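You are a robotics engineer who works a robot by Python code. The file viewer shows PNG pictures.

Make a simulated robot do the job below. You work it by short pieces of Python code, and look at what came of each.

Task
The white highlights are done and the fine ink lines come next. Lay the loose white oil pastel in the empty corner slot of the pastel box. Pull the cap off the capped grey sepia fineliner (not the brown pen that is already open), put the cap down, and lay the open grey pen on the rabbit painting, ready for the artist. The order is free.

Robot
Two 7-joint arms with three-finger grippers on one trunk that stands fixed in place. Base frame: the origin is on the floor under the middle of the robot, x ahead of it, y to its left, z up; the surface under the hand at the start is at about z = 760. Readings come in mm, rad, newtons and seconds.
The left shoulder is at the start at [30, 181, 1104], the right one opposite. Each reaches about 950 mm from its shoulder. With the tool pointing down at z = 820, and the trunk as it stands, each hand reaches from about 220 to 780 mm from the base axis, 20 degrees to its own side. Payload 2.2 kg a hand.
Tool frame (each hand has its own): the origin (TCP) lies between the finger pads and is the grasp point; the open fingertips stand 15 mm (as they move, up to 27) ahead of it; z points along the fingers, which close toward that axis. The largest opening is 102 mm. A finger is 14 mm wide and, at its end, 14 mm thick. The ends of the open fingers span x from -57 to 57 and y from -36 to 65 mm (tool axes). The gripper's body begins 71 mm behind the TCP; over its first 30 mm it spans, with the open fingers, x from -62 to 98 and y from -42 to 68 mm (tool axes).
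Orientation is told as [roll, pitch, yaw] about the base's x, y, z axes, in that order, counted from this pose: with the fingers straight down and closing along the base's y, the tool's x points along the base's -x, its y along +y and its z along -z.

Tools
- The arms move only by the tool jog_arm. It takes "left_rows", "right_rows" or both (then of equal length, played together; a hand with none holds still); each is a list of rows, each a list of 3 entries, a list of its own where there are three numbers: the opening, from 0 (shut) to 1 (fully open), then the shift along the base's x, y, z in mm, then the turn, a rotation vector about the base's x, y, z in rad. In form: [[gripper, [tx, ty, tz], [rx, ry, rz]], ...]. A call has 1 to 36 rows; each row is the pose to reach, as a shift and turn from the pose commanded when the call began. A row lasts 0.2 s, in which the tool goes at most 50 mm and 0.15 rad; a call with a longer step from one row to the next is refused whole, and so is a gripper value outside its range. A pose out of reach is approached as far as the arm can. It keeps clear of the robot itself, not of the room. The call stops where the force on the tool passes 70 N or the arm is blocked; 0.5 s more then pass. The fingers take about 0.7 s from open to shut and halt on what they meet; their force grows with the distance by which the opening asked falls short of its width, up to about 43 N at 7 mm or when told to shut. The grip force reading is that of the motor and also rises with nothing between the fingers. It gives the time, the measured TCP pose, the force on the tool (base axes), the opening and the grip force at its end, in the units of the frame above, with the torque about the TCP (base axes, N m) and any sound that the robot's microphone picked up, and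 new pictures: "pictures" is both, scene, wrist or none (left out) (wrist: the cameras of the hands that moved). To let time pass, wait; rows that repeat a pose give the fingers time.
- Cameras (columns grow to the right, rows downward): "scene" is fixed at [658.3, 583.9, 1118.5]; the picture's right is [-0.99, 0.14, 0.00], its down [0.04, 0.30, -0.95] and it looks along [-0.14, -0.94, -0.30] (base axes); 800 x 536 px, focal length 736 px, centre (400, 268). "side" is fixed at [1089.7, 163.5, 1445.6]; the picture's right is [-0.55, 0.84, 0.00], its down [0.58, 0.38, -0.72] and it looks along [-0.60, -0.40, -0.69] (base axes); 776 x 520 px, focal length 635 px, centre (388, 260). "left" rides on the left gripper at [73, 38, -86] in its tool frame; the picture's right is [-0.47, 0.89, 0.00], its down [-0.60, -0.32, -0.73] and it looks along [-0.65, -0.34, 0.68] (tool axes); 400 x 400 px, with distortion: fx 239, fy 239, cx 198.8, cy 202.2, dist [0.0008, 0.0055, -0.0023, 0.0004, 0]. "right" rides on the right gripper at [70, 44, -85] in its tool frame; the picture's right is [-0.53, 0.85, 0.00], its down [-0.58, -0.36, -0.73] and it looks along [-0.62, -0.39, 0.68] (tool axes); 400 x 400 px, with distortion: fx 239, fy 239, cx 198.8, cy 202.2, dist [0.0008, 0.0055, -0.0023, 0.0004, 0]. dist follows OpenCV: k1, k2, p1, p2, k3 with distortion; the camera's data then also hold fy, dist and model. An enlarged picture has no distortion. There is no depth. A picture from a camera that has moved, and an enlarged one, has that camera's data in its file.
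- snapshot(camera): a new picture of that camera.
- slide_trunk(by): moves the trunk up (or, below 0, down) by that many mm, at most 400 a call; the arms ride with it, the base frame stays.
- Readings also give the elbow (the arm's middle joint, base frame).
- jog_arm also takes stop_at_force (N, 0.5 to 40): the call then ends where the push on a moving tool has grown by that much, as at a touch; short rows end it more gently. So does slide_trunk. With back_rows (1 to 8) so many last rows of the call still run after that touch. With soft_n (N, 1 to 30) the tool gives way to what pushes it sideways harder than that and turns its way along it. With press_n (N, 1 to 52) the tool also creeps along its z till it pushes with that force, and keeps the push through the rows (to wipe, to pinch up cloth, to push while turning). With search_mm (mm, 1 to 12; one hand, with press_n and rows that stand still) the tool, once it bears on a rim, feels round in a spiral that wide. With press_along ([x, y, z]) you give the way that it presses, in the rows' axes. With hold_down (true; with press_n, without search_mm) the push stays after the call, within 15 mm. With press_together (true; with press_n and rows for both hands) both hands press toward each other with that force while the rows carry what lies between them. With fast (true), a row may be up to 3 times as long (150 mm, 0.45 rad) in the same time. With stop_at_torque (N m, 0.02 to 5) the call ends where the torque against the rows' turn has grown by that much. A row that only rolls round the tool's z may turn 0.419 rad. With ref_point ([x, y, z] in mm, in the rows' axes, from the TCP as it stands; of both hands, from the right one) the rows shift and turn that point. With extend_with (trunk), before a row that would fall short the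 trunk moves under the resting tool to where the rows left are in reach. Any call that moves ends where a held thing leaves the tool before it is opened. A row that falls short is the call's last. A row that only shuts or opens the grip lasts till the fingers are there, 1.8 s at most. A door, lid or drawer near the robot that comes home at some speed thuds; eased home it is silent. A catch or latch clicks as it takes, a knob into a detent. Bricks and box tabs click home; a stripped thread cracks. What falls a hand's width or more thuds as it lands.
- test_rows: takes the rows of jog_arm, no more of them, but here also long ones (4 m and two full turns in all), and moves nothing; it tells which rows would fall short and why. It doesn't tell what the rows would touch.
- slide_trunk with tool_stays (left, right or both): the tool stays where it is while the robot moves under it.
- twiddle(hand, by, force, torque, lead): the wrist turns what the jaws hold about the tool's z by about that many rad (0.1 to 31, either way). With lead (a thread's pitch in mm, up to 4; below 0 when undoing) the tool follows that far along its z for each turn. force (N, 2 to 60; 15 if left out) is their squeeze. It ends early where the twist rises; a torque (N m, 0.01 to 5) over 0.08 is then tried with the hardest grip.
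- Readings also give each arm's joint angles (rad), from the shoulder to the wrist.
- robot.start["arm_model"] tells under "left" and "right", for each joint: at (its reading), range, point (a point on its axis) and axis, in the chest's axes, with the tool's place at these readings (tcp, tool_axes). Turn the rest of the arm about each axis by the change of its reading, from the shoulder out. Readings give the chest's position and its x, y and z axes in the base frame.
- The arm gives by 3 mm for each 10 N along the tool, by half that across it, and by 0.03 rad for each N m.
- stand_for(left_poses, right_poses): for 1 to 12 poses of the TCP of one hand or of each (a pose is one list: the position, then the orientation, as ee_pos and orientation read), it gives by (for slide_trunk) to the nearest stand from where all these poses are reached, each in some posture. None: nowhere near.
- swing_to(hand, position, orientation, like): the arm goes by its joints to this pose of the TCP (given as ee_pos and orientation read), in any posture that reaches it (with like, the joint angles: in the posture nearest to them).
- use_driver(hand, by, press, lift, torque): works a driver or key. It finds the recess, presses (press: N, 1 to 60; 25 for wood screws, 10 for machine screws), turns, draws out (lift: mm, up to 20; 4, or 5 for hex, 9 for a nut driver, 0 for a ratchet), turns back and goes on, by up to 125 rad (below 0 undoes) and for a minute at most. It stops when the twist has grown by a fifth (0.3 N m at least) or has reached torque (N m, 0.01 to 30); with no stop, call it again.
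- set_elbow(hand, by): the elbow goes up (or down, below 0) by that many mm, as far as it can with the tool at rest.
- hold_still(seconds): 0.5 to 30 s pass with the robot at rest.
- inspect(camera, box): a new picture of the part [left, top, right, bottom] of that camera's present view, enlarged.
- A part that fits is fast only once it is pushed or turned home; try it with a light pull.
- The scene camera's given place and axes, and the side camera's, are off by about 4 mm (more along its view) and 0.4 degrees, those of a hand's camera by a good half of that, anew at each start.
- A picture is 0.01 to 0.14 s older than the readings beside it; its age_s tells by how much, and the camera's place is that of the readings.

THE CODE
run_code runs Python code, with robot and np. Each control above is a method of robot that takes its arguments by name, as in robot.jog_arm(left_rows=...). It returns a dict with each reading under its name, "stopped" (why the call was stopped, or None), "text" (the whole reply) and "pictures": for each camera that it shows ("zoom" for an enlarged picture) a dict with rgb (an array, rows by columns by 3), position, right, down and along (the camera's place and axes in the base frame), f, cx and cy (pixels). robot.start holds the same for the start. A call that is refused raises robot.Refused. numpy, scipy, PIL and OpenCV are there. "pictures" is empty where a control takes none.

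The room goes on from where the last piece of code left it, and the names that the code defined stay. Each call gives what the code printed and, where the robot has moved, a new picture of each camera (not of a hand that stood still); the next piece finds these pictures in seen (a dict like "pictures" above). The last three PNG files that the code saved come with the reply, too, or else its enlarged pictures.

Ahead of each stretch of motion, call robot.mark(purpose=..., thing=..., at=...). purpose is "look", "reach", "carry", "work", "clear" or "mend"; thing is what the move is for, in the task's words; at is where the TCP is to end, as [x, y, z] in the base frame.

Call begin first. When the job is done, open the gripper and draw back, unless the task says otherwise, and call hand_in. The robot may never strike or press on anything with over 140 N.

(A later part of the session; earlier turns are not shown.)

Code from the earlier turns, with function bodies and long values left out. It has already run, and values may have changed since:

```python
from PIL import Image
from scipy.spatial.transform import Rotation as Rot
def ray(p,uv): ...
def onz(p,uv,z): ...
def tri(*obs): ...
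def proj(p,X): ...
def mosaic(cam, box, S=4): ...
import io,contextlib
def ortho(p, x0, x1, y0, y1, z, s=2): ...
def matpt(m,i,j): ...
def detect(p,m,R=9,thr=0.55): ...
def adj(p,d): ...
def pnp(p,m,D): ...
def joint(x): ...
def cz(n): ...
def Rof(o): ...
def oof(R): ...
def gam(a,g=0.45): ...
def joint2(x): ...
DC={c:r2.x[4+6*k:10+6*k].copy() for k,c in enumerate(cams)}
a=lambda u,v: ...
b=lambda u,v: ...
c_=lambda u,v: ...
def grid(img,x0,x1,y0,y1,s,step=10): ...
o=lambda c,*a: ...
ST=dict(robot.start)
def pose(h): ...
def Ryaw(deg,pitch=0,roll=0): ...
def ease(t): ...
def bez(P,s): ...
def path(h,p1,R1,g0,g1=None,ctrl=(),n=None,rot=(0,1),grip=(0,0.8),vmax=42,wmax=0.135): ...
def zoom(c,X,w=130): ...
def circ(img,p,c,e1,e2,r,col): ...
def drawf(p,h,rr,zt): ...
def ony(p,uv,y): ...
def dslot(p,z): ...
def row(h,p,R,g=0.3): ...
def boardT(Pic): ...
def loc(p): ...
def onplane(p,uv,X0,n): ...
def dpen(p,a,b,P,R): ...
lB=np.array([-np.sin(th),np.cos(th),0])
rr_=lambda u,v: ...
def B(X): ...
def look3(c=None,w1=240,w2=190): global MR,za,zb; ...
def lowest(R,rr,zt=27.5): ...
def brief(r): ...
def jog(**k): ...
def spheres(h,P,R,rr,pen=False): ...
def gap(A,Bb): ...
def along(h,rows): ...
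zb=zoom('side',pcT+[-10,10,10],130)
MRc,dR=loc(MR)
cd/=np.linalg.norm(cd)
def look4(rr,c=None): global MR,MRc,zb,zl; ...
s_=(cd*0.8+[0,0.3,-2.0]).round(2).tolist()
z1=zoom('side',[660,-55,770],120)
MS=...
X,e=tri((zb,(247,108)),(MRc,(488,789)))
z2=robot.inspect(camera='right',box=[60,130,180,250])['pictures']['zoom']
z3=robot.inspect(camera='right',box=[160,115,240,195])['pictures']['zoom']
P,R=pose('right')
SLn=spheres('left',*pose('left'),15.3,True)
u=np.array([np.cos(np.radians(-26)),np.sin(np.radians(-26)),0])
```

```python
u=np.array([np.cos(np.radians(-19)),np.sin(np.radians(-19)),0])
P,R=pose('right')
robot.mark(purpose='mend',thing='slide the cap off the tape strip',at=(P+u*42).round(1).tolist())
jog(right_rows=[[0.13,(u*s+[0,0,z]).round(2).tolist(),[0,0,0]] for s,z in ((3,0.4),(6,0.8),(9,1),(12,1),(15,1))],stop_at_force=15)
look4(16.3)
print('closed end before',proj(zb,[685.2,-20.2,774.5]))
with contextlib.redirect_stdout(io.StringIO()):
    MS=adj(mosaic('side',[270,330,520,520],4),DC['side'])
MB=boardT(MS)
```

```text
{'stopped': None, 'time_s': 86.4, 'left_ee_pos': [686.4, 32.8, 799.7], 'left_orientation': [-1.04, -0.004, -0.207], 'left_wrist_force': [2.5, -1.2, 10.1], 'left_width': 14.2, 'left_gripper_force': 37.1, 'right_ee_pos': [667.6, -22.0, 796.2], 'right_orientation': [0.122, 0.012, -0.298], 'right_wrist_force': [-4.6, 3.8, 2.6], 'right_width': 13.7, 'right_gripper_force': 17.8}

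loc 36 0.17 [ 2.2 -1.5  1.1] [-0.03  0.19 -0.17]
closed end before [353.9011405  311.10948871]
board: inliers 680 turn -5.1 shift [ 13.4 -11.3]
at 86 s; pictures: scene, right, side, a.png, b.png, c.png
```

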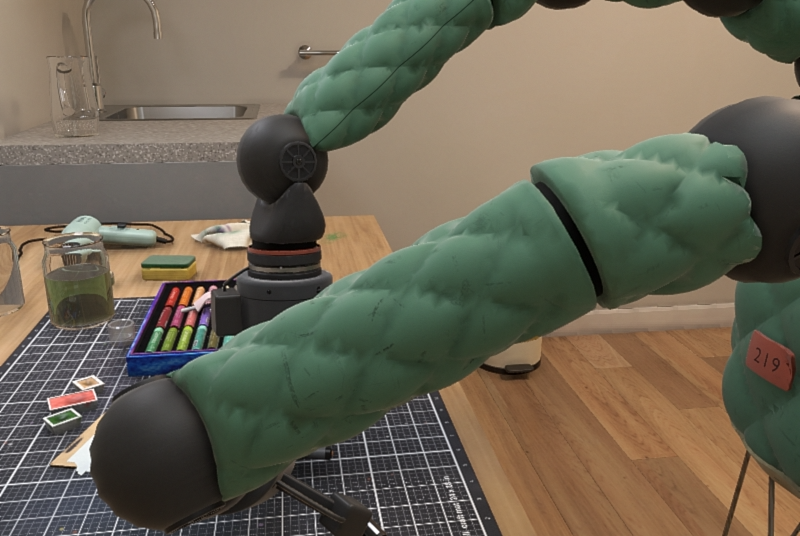

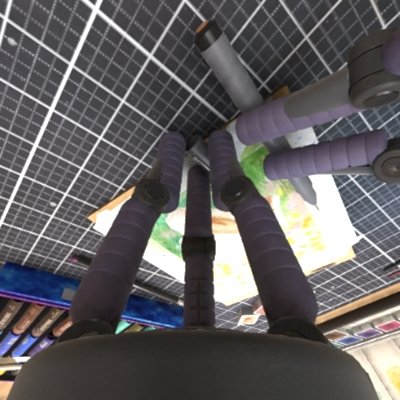

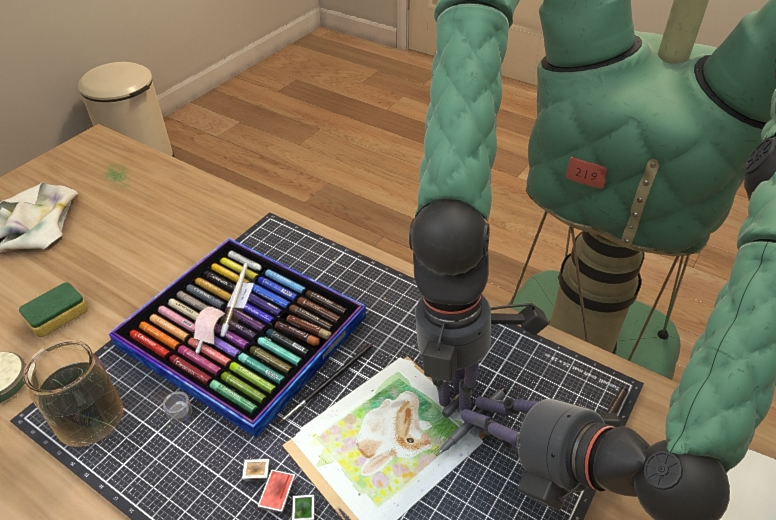

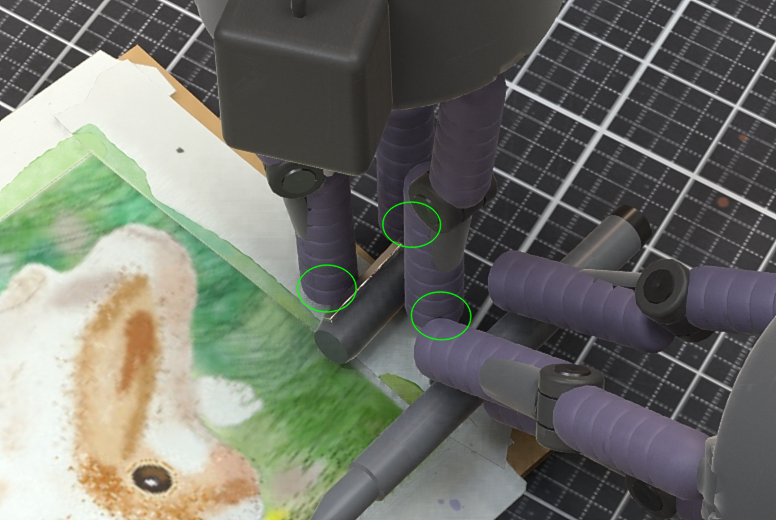

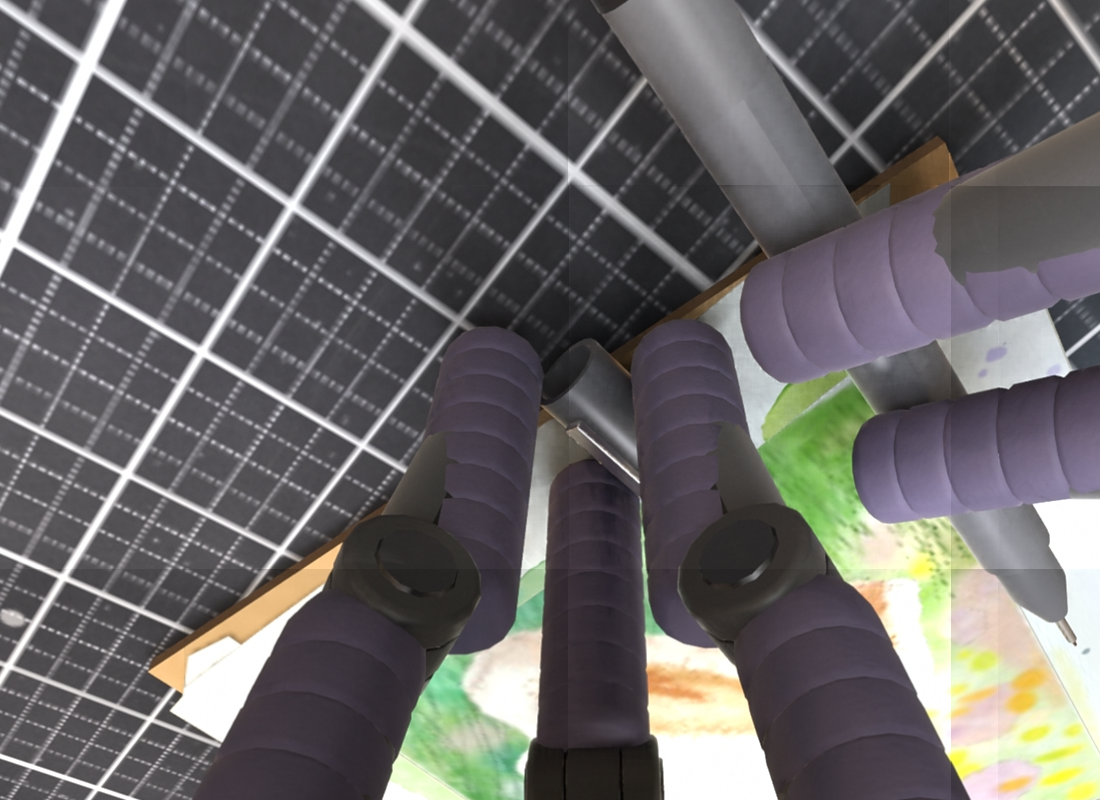

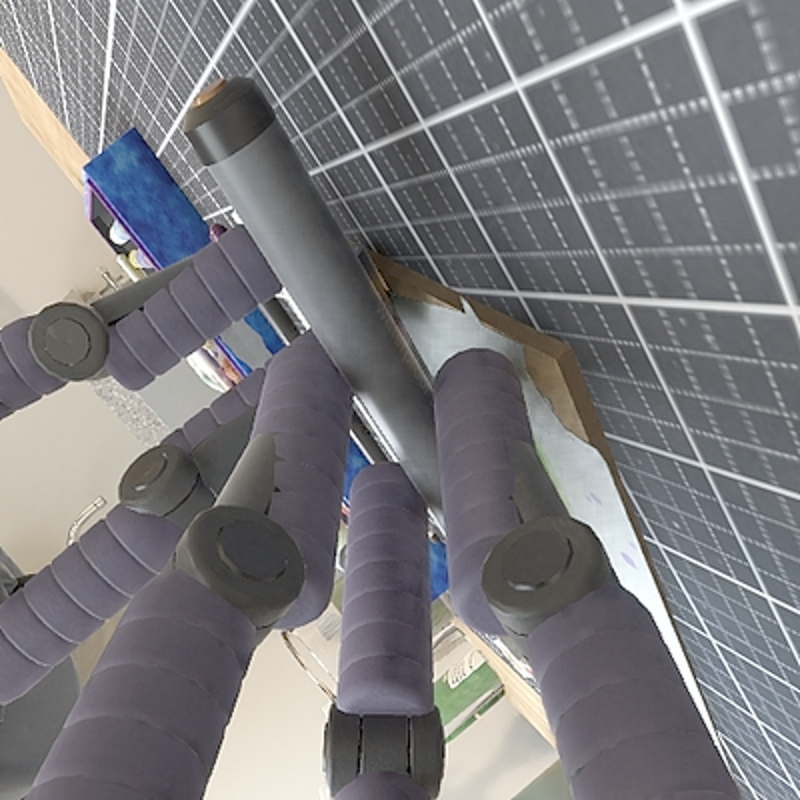

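```python
cA3=onz(zb,(334,346),774.3); cB3=onz(MRc,(567+200,371+200),774.3); print(cA3.round(1),cB3.round(1),np.linalg.norm(cA3-cB3))
X,e=tri((zb,(180,150)),(zb,(180,150))) if False else (onz(zb,(180,150),766),0); print('long spot',X.round(1),'home',(MB@[648,-76,1]).round(1))
cd=cB3-cA3; cd/=np.linalg.norm(cd); yawc=np.degrees(np.arctan2(-cd[1],-cd[0])); print(yawc)
cm=(cA3+cB3)/2+cd*0.3; cm[2]=775
Rg=Rot.from_rotvec(-cd*np.radians(5)).as_matrix()@Ryaw(yawc); Pg=cm-Rg@np.array([0,4.2,23.2]); print(Pg)
SLn=spheres('left',*pose('left'),15.3,True)
print(gap(spheres('right',Pg,Rg,18.5),SLn),gap(spheres('right',*pose('right'),18.5),SLn),gap(spheres('right',Pg,Rg,16.3),SLn))
```

```text
[695.9 -19.5 774.3] [659.6 -15.2 774.3] 36.565586216387544
long spot [663. -82. 766.] home [659.5 -79.2]
-6.675822147338719
[676.76803677 -23.45609793 797.74566288]
5.4 3.6 7.1
at 86 s; pictures: none, as the robot has not moved
```

```python
P,R=pose('right'); rv=Rot.from_matrix(Rg@Rof([0.124,0.006,-0.294]).T).as_rotvec()
robot.mark(purpose='mend',thing='centre the grip on the cap',at=Pg.round(1).tolist())
jog(right_rows=[[0.235,[0,0,0],[0,0,0]],[0.235,[0.5,0.3,0.3],(rv*0.7).tolist()],[0.235,[2.5,0.8,0.2],rv.tolist()],[0.235,[4.3,1.2,-0.2],rv.tolist()]],stop_at_force=10)
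look4(18.7)
print('closed end before',proj(zb,cA3),'open',proj(MRc,cB3)-200)
```

```text
{'stopped': None, 'time_s': 88.2, 'left_ee_pos': [686.4, 32.8, 799.6], 'left_orientation': [-1.039, -0.005, -0.208], 'left_wrist_force': [1.9, 0.2, 9.7], 'left_width': 14.2, 'left_gripper_force': 37.0, 'right_ee_pos': [675.5, -22.8, 796.3], 'right_orientation': [0.086, 0.003, -0.117], 'right_wrist_force': [-1.7, -0.9, -0.5], 'right_width': 21.7, 'right_gripper_force': 0.0}

loc 34 0.17 [0.9 0.6 1.8] [-0.25  0.07 -0.13]
closed end before [334. 346.] open [551.96715096 327.23080236]
at 88 s; pictures: scene, right, side, a.png, b.png, c.png
```

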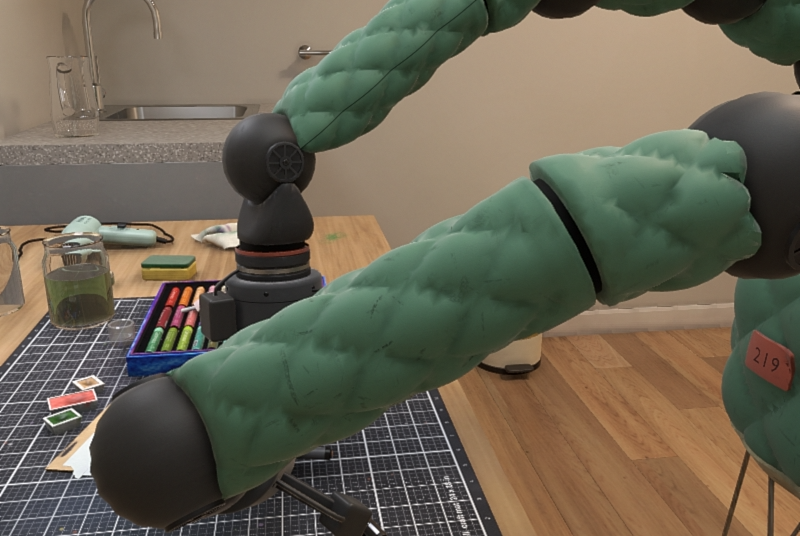

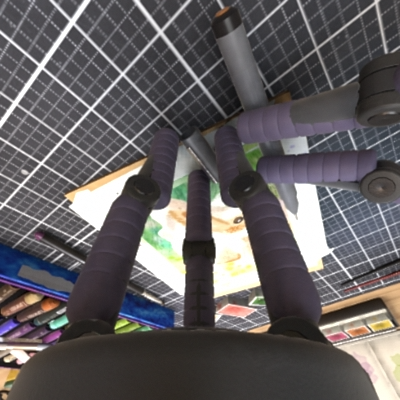

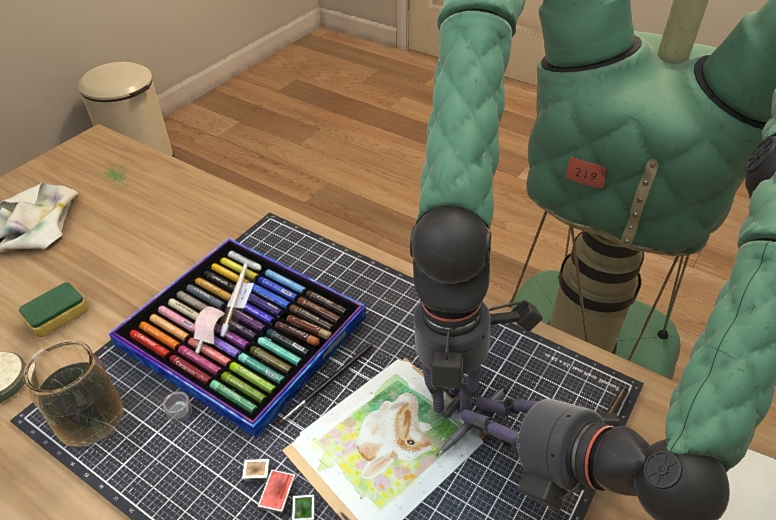

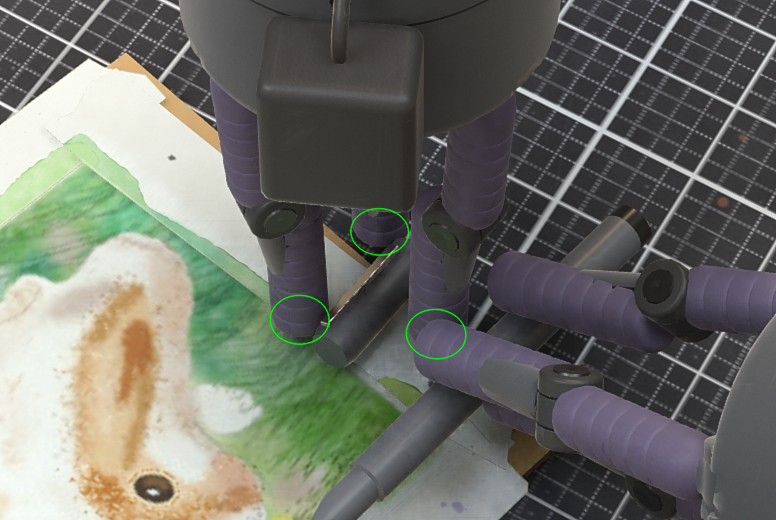

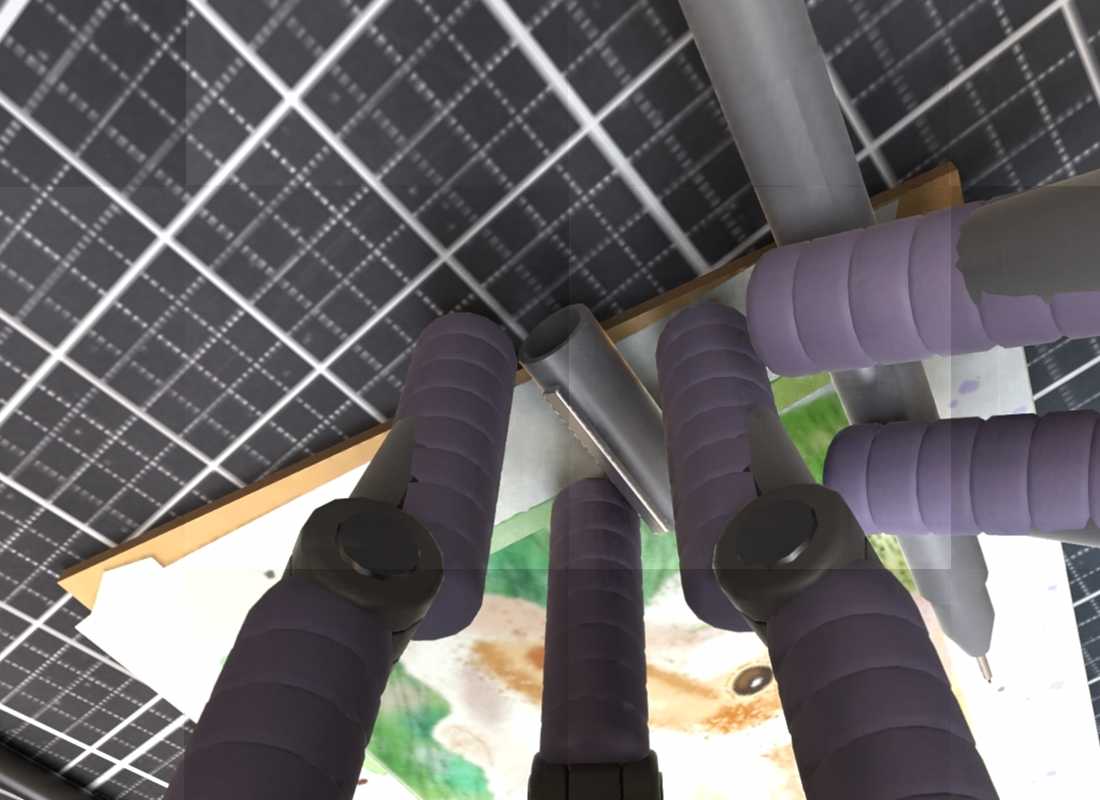

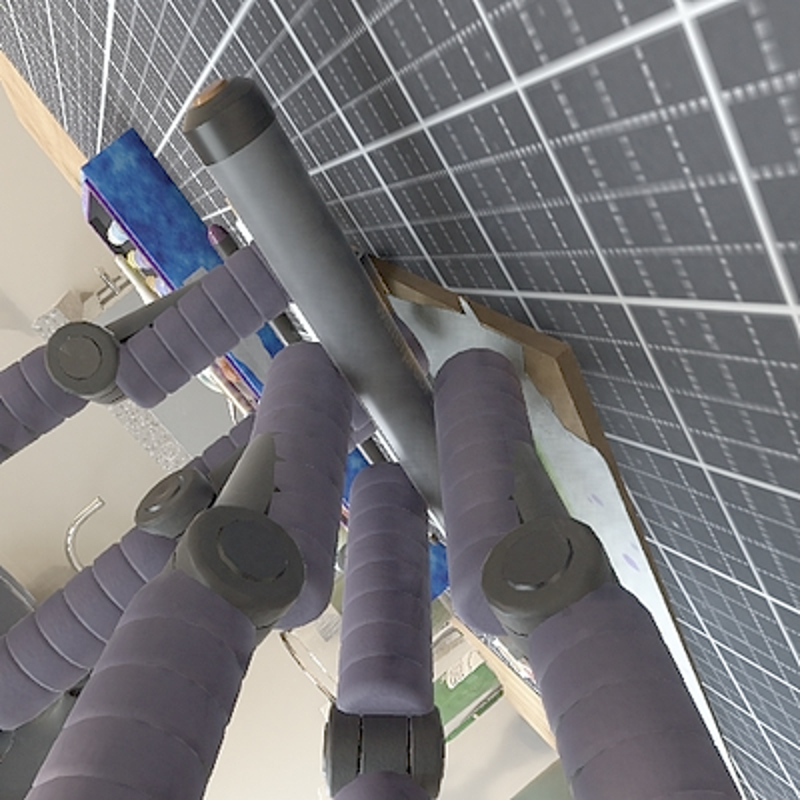

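```python
s_=[0.8,0,0.6]
jog(right_rows=[[0.19,s_,[0,0,0]],[0.1,s_,[0,0,0]]])
robot.mark(purpose='mend',thing='hold the tape strip down to free the cap',at=pose('left')[0].tolist())
jog(left_rows=[[0.07,[0,0,0],[0,0,0]]]*4,press_n=21,press_along=[0,0,-1],hold_down=True)
u=np.array([-0.06,-1,0]); P,R=pose('right')
if 13.5<ST['right_width']<20 and ST['left_wrist_force'][2]>15 and ST['left_width']>12:
    robot.mark(purpose='mend',thing='slide the cap off the tape strip',at=(P+u*14).round(1).tolist())
    jog(right_rows=[[0.1,(u*s+[0,0,z]).round(2).tolist(),[0,0,0]] for s,z in ((2,0.3),(4,0.6),(6,1),(8,1),(10,1),(12,1),(14,1))],stop_at_force=18)
look4(16.3)
with contextlib.redirect_stdout(io.StringIO()):
    MS=adj(mosaic('side',[270,330,520,520],4),DC['side'])
MB=boardT(MS)
```

```text
{'stopped': None, 'time_s': 89.3, 'left_ee_pos': [687.3, 33.1, 798.3], 'left_orientation': [-1.037, -0.005, -0.208], 'left_wrist_force': [2.3, 0.3, 9.4], 'left_width': 14.2, 'left_gripper_force': 37.1, 'right_ee_pos': [675.6, -23.3, 796.0], 'right_orientation': [0.082, 0.0, -0.115], 'right_wrist_force': [-0.4, -5.0, 0.8], 'right_width': 15.6, 'right_gripper_force': 32.1}

{'stopped': None, 'time_s': 90.4, 'left_ee_pos': [687.1, 33.1, 798.1], 'left_orientation': [-1.043, -0.007, -0.207], 'left_wrist_force': [-0.5, 3.1, 20.6], 'left_mean force': [-0.36, 1.62, 17.44], 'left_width': 14.2, 'left_gripper_force': 37.4, 'right_ee_pos': [675.4, -22.9, 796.2], 'right_orientation': [0.082, -0.002, -0.115], 'right_wrist_force': [-4.0, -3.5, 0.7], 'right_mean force': [-2.15, -3.02, 1.16], 'right_width': 15.6, 'right_gripper_force': 32.3}

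{'stopped': "stopped in row 7 (right hand): the force on the tool changed by as much as was asked; the commanded pose now lies on the row's line, as far along as the tool got", 'time_s': 92.6, 'left_ee_pos': [687.6, 31.5, 797.8], 'left_orientation': [-1.047, -0.007, -0.207], 'left_wrist_force': [-0.2, -3.4, 20.8], 'left_width': 14.2, 'left_gripper_force': 37.1, 'right_ee_pos': [673.4, -27.7, 797.3], 'right_orientation': [0.098, 0.002, -0.118], 'right_wrist_force': [-0.6, 4.6, 1.2], 'right_width': 15.4, 'right_gripper_force': 30.2, 'stopped in row 7 (right hand)': "the force on the tool changed by as much as was asked; the commanded pose now lies on the row's line, as far along as the tool got"}
stopped in row 7 (right hand): the force on the tool changed by as much as was asked; the commanded pose now lies on the row's line, as far along as the tool got
loc 32 0.17 [2.1 0.  1.4] [-0.18  0.1  -0.19]
board: inliers 646 turn -1.6 shift [19.2 -9.3]
at 93 s; pictures: scene, right, side, a.png, b.png, c.png
```

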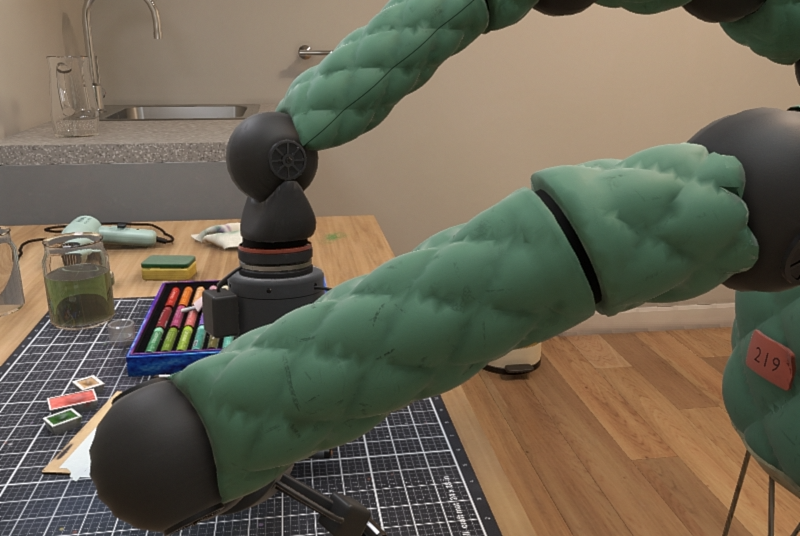

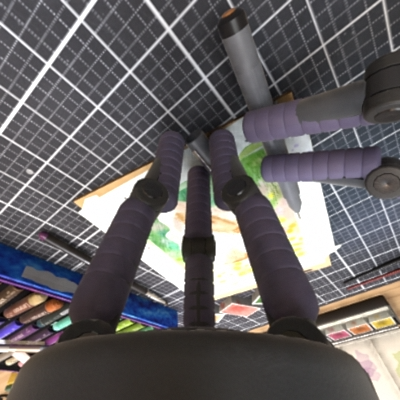

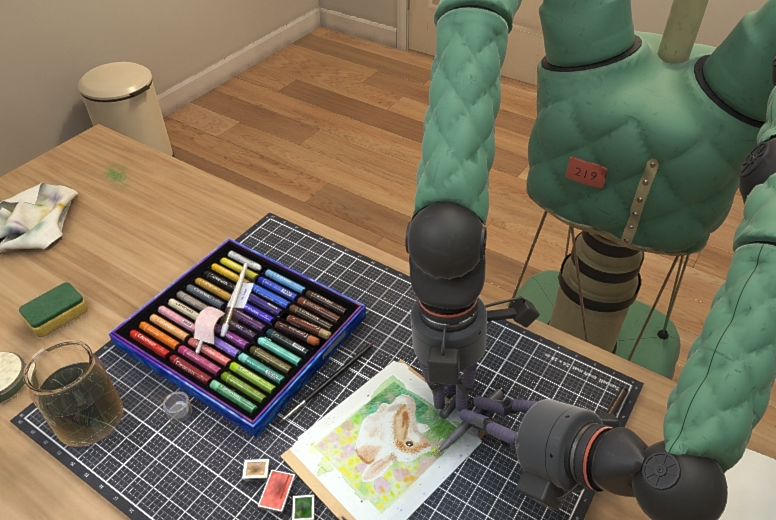

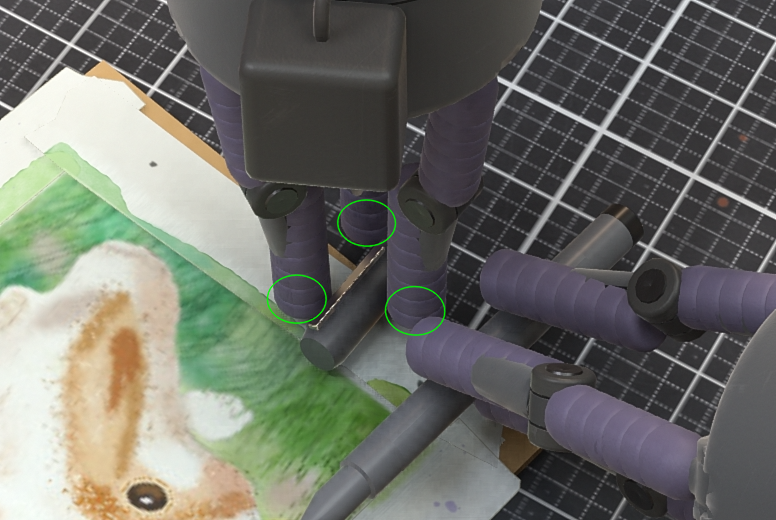

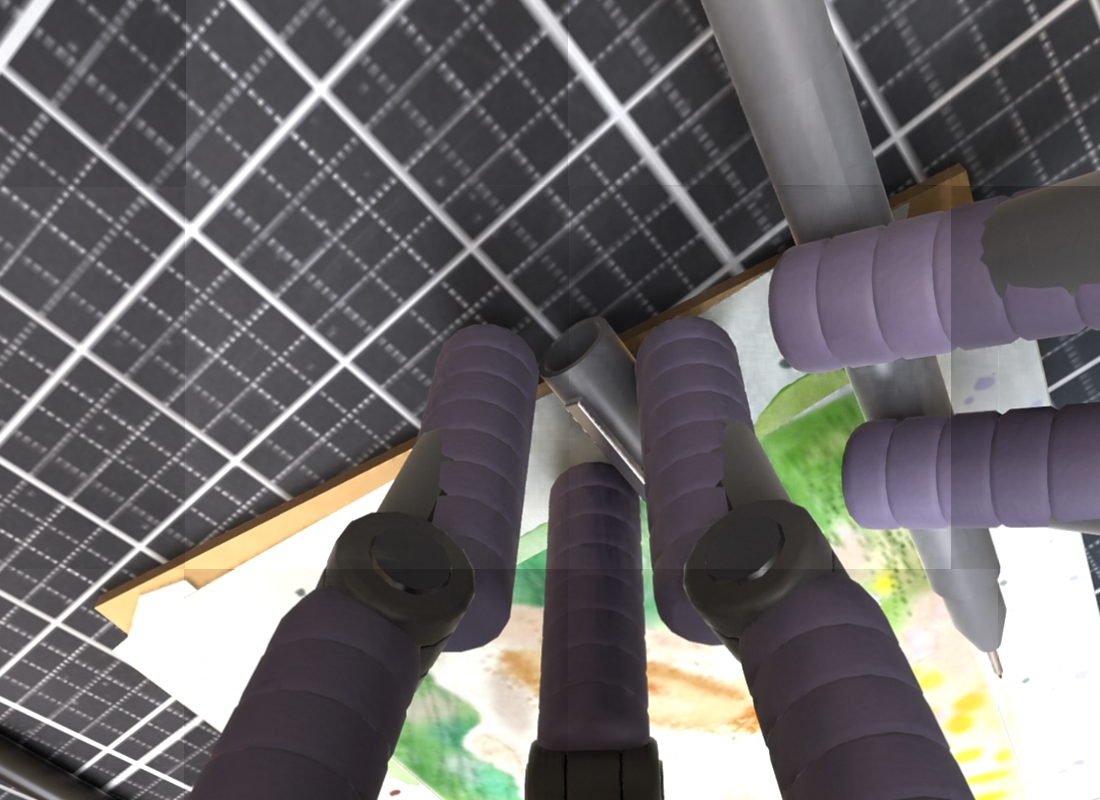

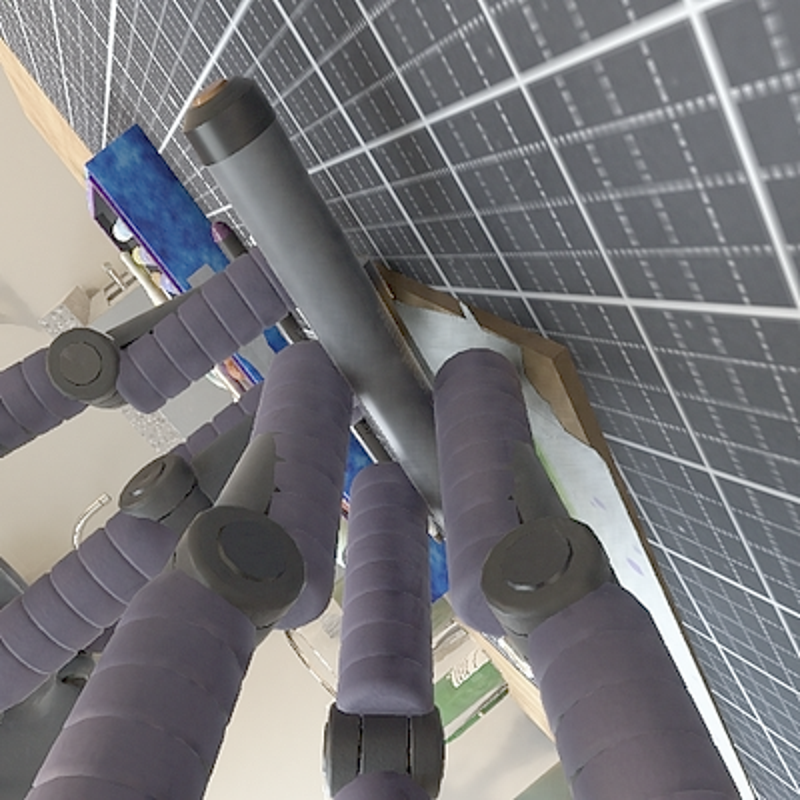

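```python
cA3=onz(zb,(320,351),774.3); cB3=onz(MRc,(570+200,345+200),774.3); print(cA3.round(1),cB3.round(1),np.linalg.norm(cA3-cB3))
P,R=pose('right'); Rv=Ryaw(-6.0)
cm=(cA3+cB3)/2+[0,1.5,0]; Pv=cm-Rv@np.array([-2.5,4.0,0]); Pv[2]=797.5; print(P,Pv)
SLn=spheres('left',*pose('left'),15.3,True); print('gap',gap(spheres('right',Pv,Rv,18.3),SLn),gap(spheres('right',Pv-[0,0,5],Rv,18.3),SLn))
rv=Rot.from_matrix(Rv@Rof([0.088,0.002,-0.118]).T).as_rotvec(); d=Pv-P+[-0.7,1.2,0]
rows=[[0.1,[0.2,2.5,0],[0,0,0]],[0.23,[0.2,2.5,0],[0,0,0]],[0.23,((d+[0.2,2.5,0])/2).tolist(),(rv/2).tolist()],[0.23,d.tolist(),rv.tolist()]]
print(d,robot.test_rows(right_rows=rows)['text'])
robot.mark(purpose='mend',thing='press the tape strip down off the cap',at=(Pv-[0,0,5]).round(1).tolist())
jog(right_rows=rows,stop_at_force=15)
look4(18.3)
```

```text
[698.9 -21.5 774.3] [661.7 -18.8 774.3] 37.31570536033027
[673.4 -27.7 797.3] [677.4080833  -22.35594714 797.5       ]
gap 3.9 3.9
[3.3080833  6.54405286 0.2       ] every row is in reach
{'stopped': None, 'time_s': 94.4, 'left_ee_pos': [688.0, 29.3, 797.2], 'left_orientation': [-1.046, -0.011, -0.205], 'left_wrist_force': [1.8, -3.2, 20.7], 'left_width': 14.2, 'left_gripper_force': 36.5, 'right_ee_pos': [678.1, -22.4, 799.6], 'right_orientation': [-0.004, 0.002, -0.105], 'right_wrist_force': [-2.1, -2.7, 1.3], 'right_width': 21.8, 'right_gripper_force': 0.8}

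loc 37 0.21 [ 1.2 -0.6  0.3] [-0.15  0.08 -0.2 ]
at 94 s; pictures: scene, right, side, a.png, b.png, c.png
```

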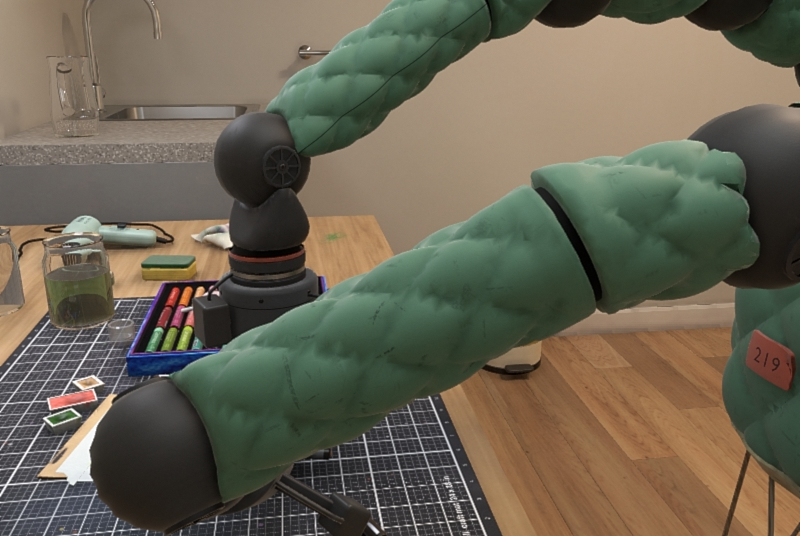

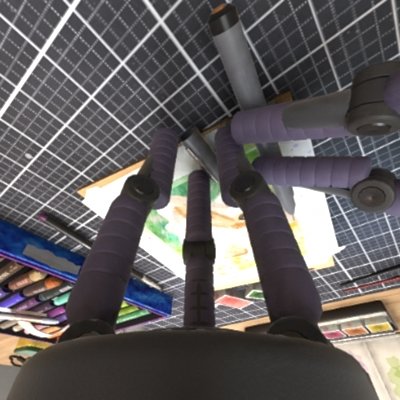

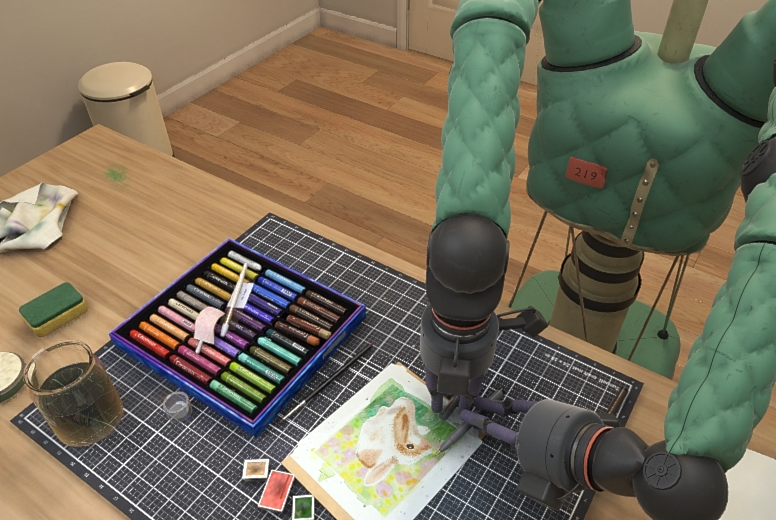

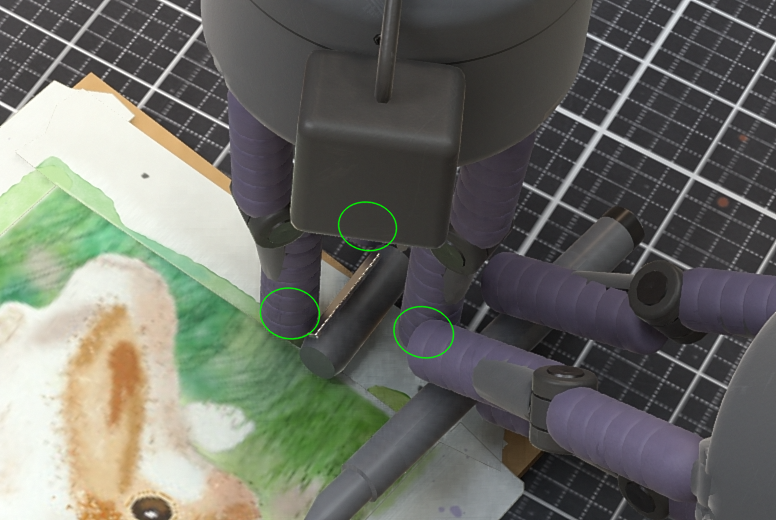

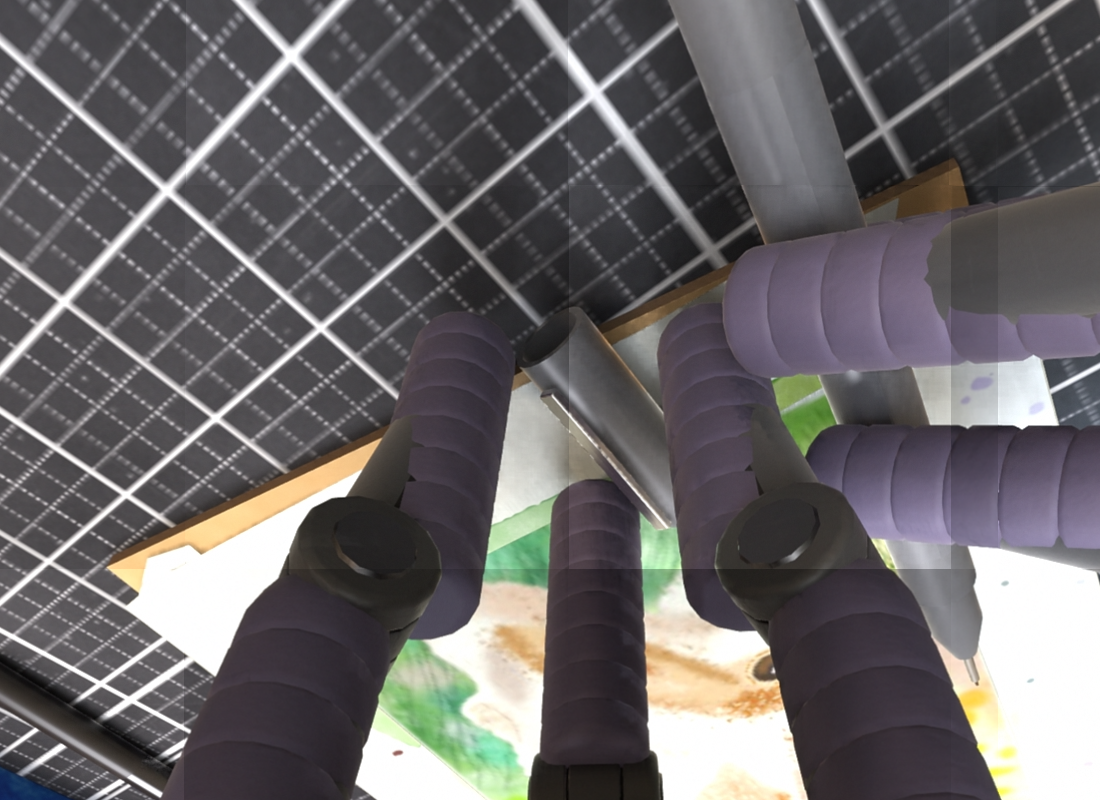

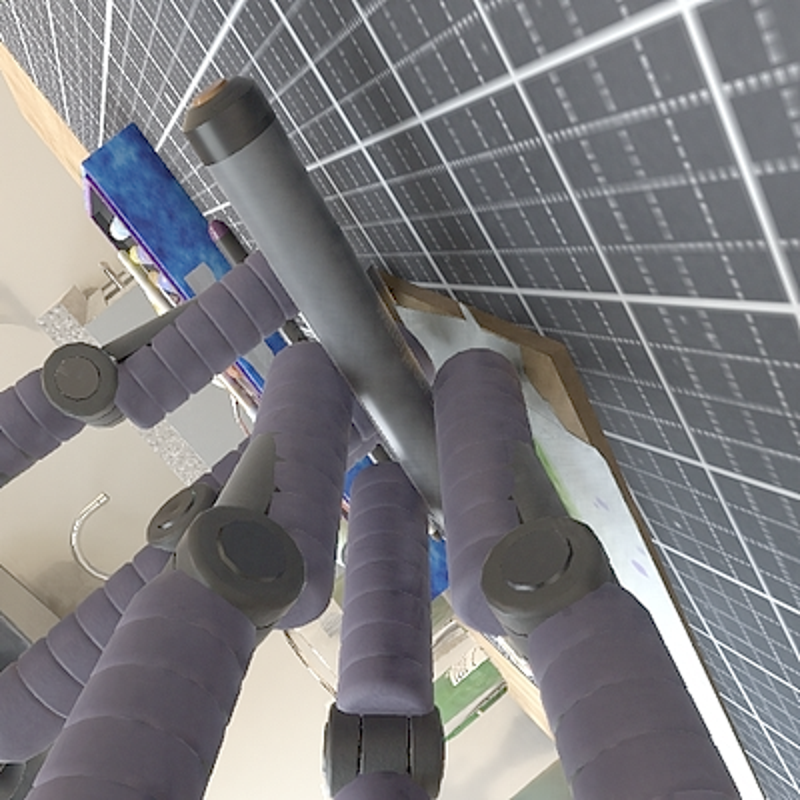

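```python
s_=[-1.5,-1.5,0]
jog(right_rows=[[0.23,s_,[0,0,0]]]*6,press_n=32)
look4(18.3)
with contextlib.redirect_stdout(io.StringIO()):
    MS=adj(mosaic('side',[270,330,520,520],4),DC['side'])
MB=boardT(MS)
```

```text
{'stopped': None, 'time_s': 96.3, 'left_ee_pos': [687.0, 32.6, 797.9], 'left_orientation': [-1.045, -0.02, -0.203], 'left_wrist_force': [5.9, -3.3, 21.0], 'left_mean force': [4.89, -3.51, 19.3], 'left_width': 14.2, 'left_gripper_force': 36.6, 'right_ee_pos': [679.0, -21.3, 794.6], 'right_orientation': [0.0, -0.016, -0.111], 'right_wrist_force': [-8.5, -0.9, 30.2], 'right_mean force': [-7.07, -0.8, 23.62], 'right_width': 21.3, 'right_gripper_force': 0.0}

loc 32 0.2 [ 1.7 -0.2  1.5] [-0.17  0.06 -0.16]
board: inliers 613 turn 0.3 shift [22.6 -5.7]
at 96 s; pictures: scene, right, side, a.png, b.png, c.png
```

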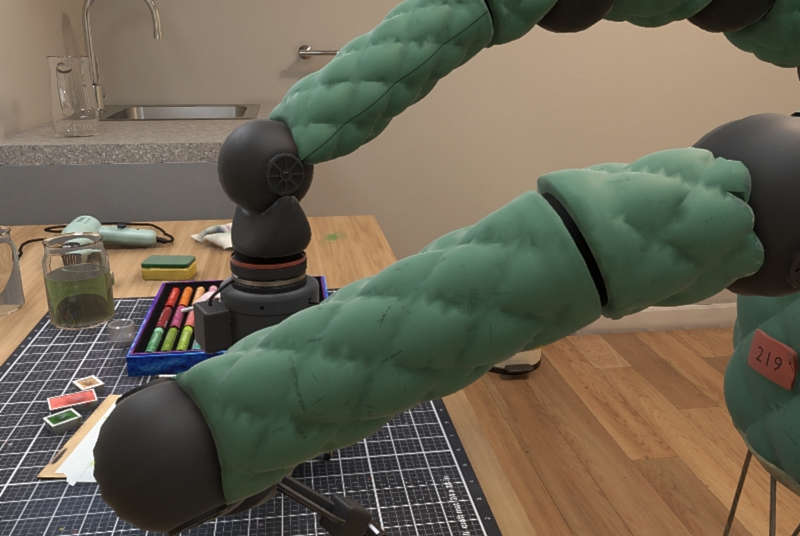

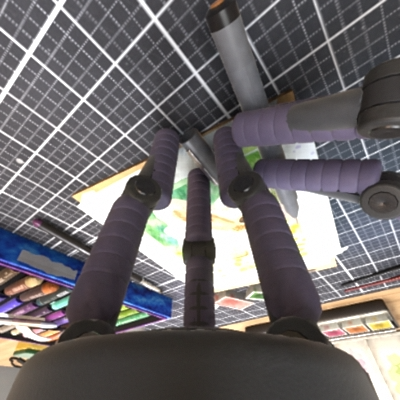

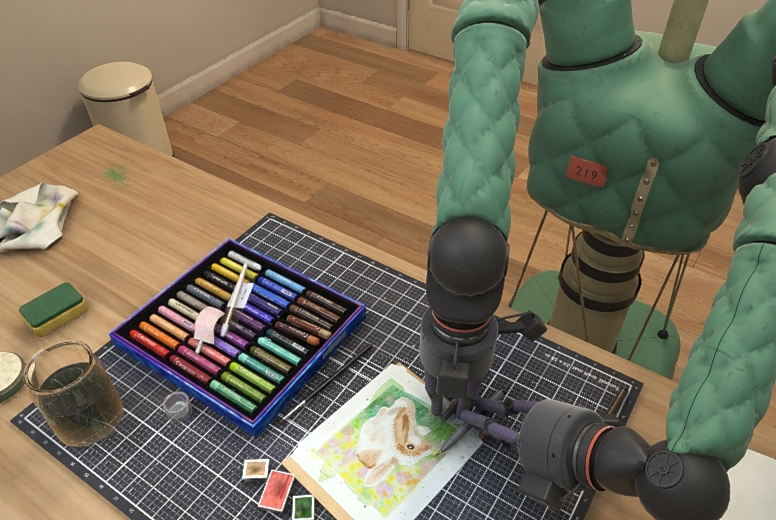

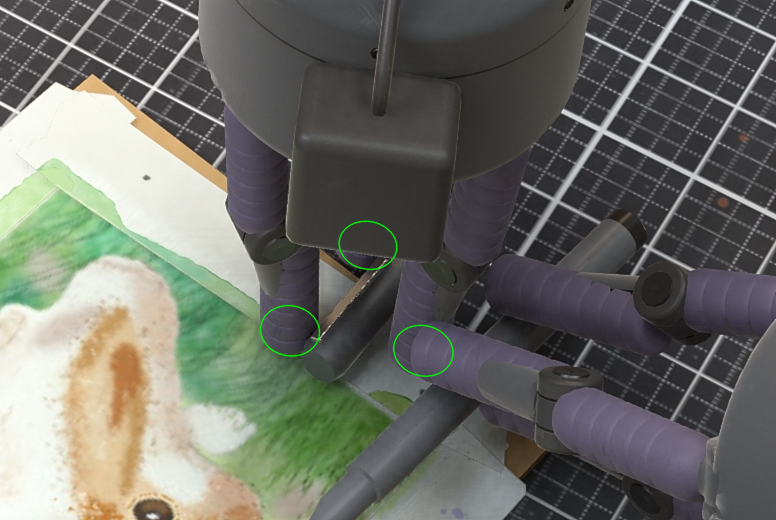

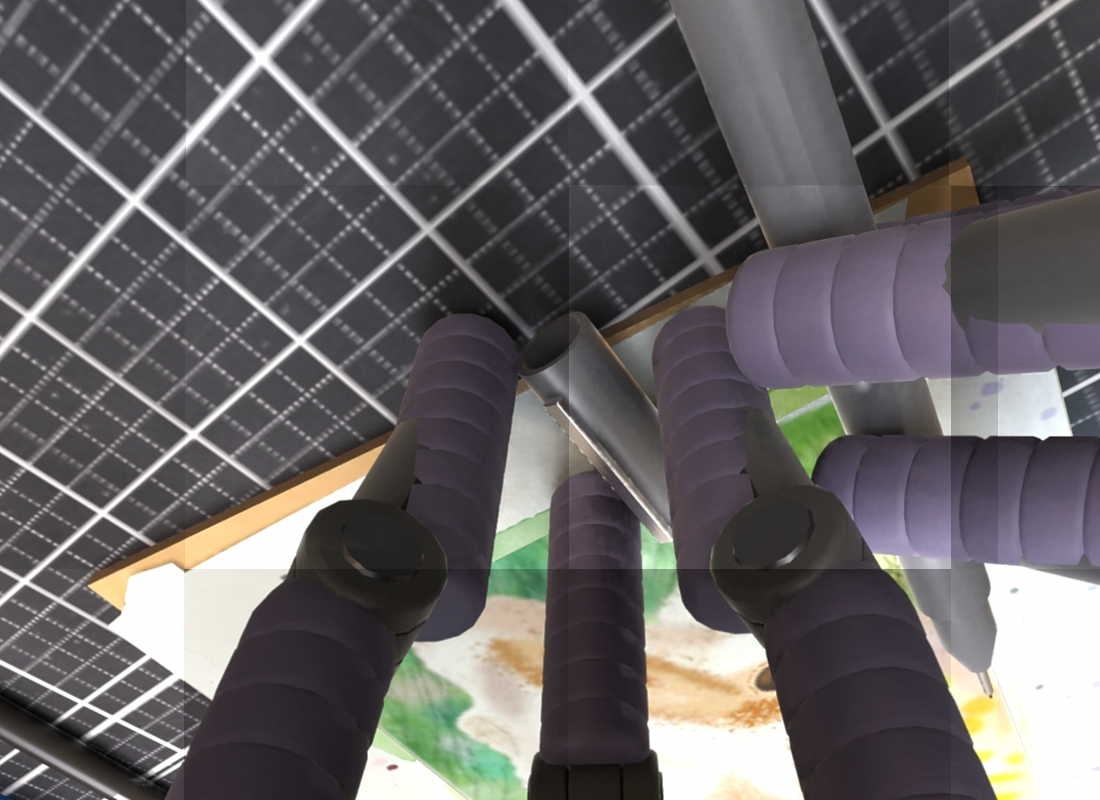

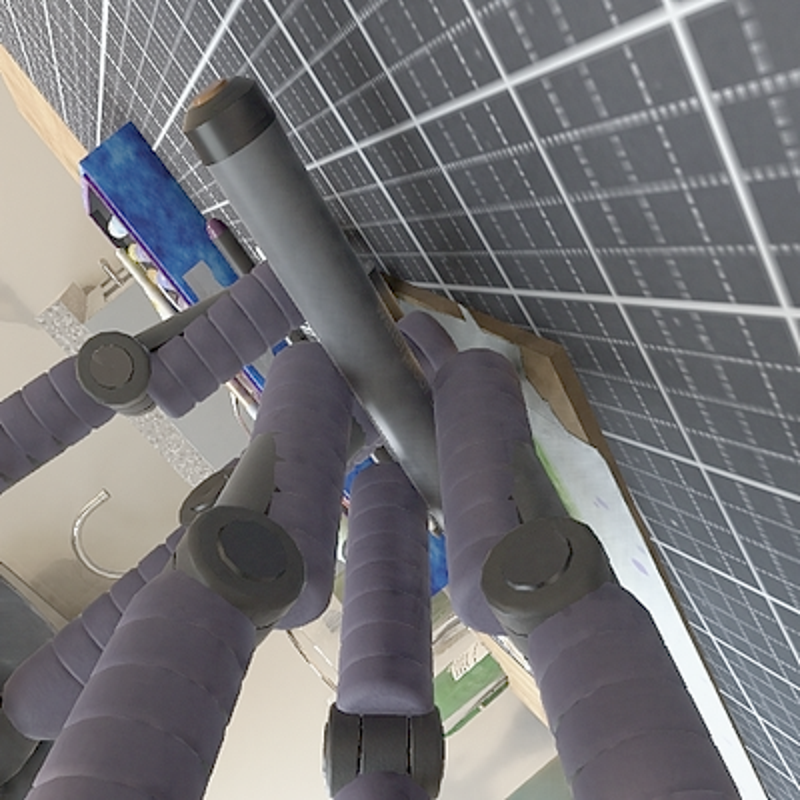

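```python
print('clip end',tri((zb,(314,340)),(MRc,(865,740))))
jog(right_rows=[[0.23,[-1,0,4],[0,0,0]],[0.23,[-1,0,8],[0,0,0]]])
fz=ST['right_wrist_force'][2]; up=float(np.clip(0.3*fz+0.5,0.5,6))
jog(right_rows=[[0.23,[0,0,up],[0,0,0]],[0.11,[0,0,up],[0,0,0]]])
jog(right_rows=[[0.11,[0,0,z],[0,0,0]] for z in (2,4,6,8)],stop_at_force=10)
look4(16.3)
```

```text
clip end (array([698.6, -23.6, 776.9]), [0.2, 0.2])
{'stopped': None, 'time_s': 97.2, 'left_ee_pos': [687.3, 32.8, 798.0], 'left_orientation': [-1.045, -0.011, -0.205], 'left_wrist_force': [1.9, -2.3, 21.8], 'left_width': 14.2, 'left_gripper_force': 36.9, 'right_ee_pos': [679.1, -21.1, 794.7], 'right_orientation': [0.0, -0.016, -0.111], 'right_wrist_force': [0.8, 0.0, 14.8], 'right_width': 21.3, 'right_gripper_force': 0.1}

{'stopped': None, 'time_s': 98.3, 'left_ee_pos': [687.2, 32.8, 798.1], 'left_orientation': [-1.045, -0.011, -0.207], 'left_wrist_force': [0.8, -2.6, 20.0], 'left_width': 14.2, 'left_gripper_force': 37.3, 'right_ee_pos': [678.7, -22.0, 793.5], 'right_orientation': [0.003, -0.015, -0.107], 'right_wrist_force': [2.1, -0.1, 5.8], 'right_width': 15.1, 'right_gripper_force': 35.6}

{'stopped': None, 'time_s': 100.0, 'left_ee_pos': [687.1, 33.0, 798.1], 'left_orientation': [-1.045, -0.009, -0.207], 'left_wrist_force': [1.1, -1.5, 21.2], 'left_width': 14.2, 'left_gripper_force': 37.1, 'right_ee_pos': [675.1, -22.6, 796.8], 'right_orientation': [-0.001, -0.006, -0.107], 'right_wrist_force': [0.5, 0.8, -0.8], 'right_width': 15.1, 'right_gripper_force': 35.1}

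loc 35 0.22 [ 1.8 -0.4  1.4] [-0.22  0.03 -0.17]
at 100 s; pictures: scene, right, side, a.png, b.png, c.png
```

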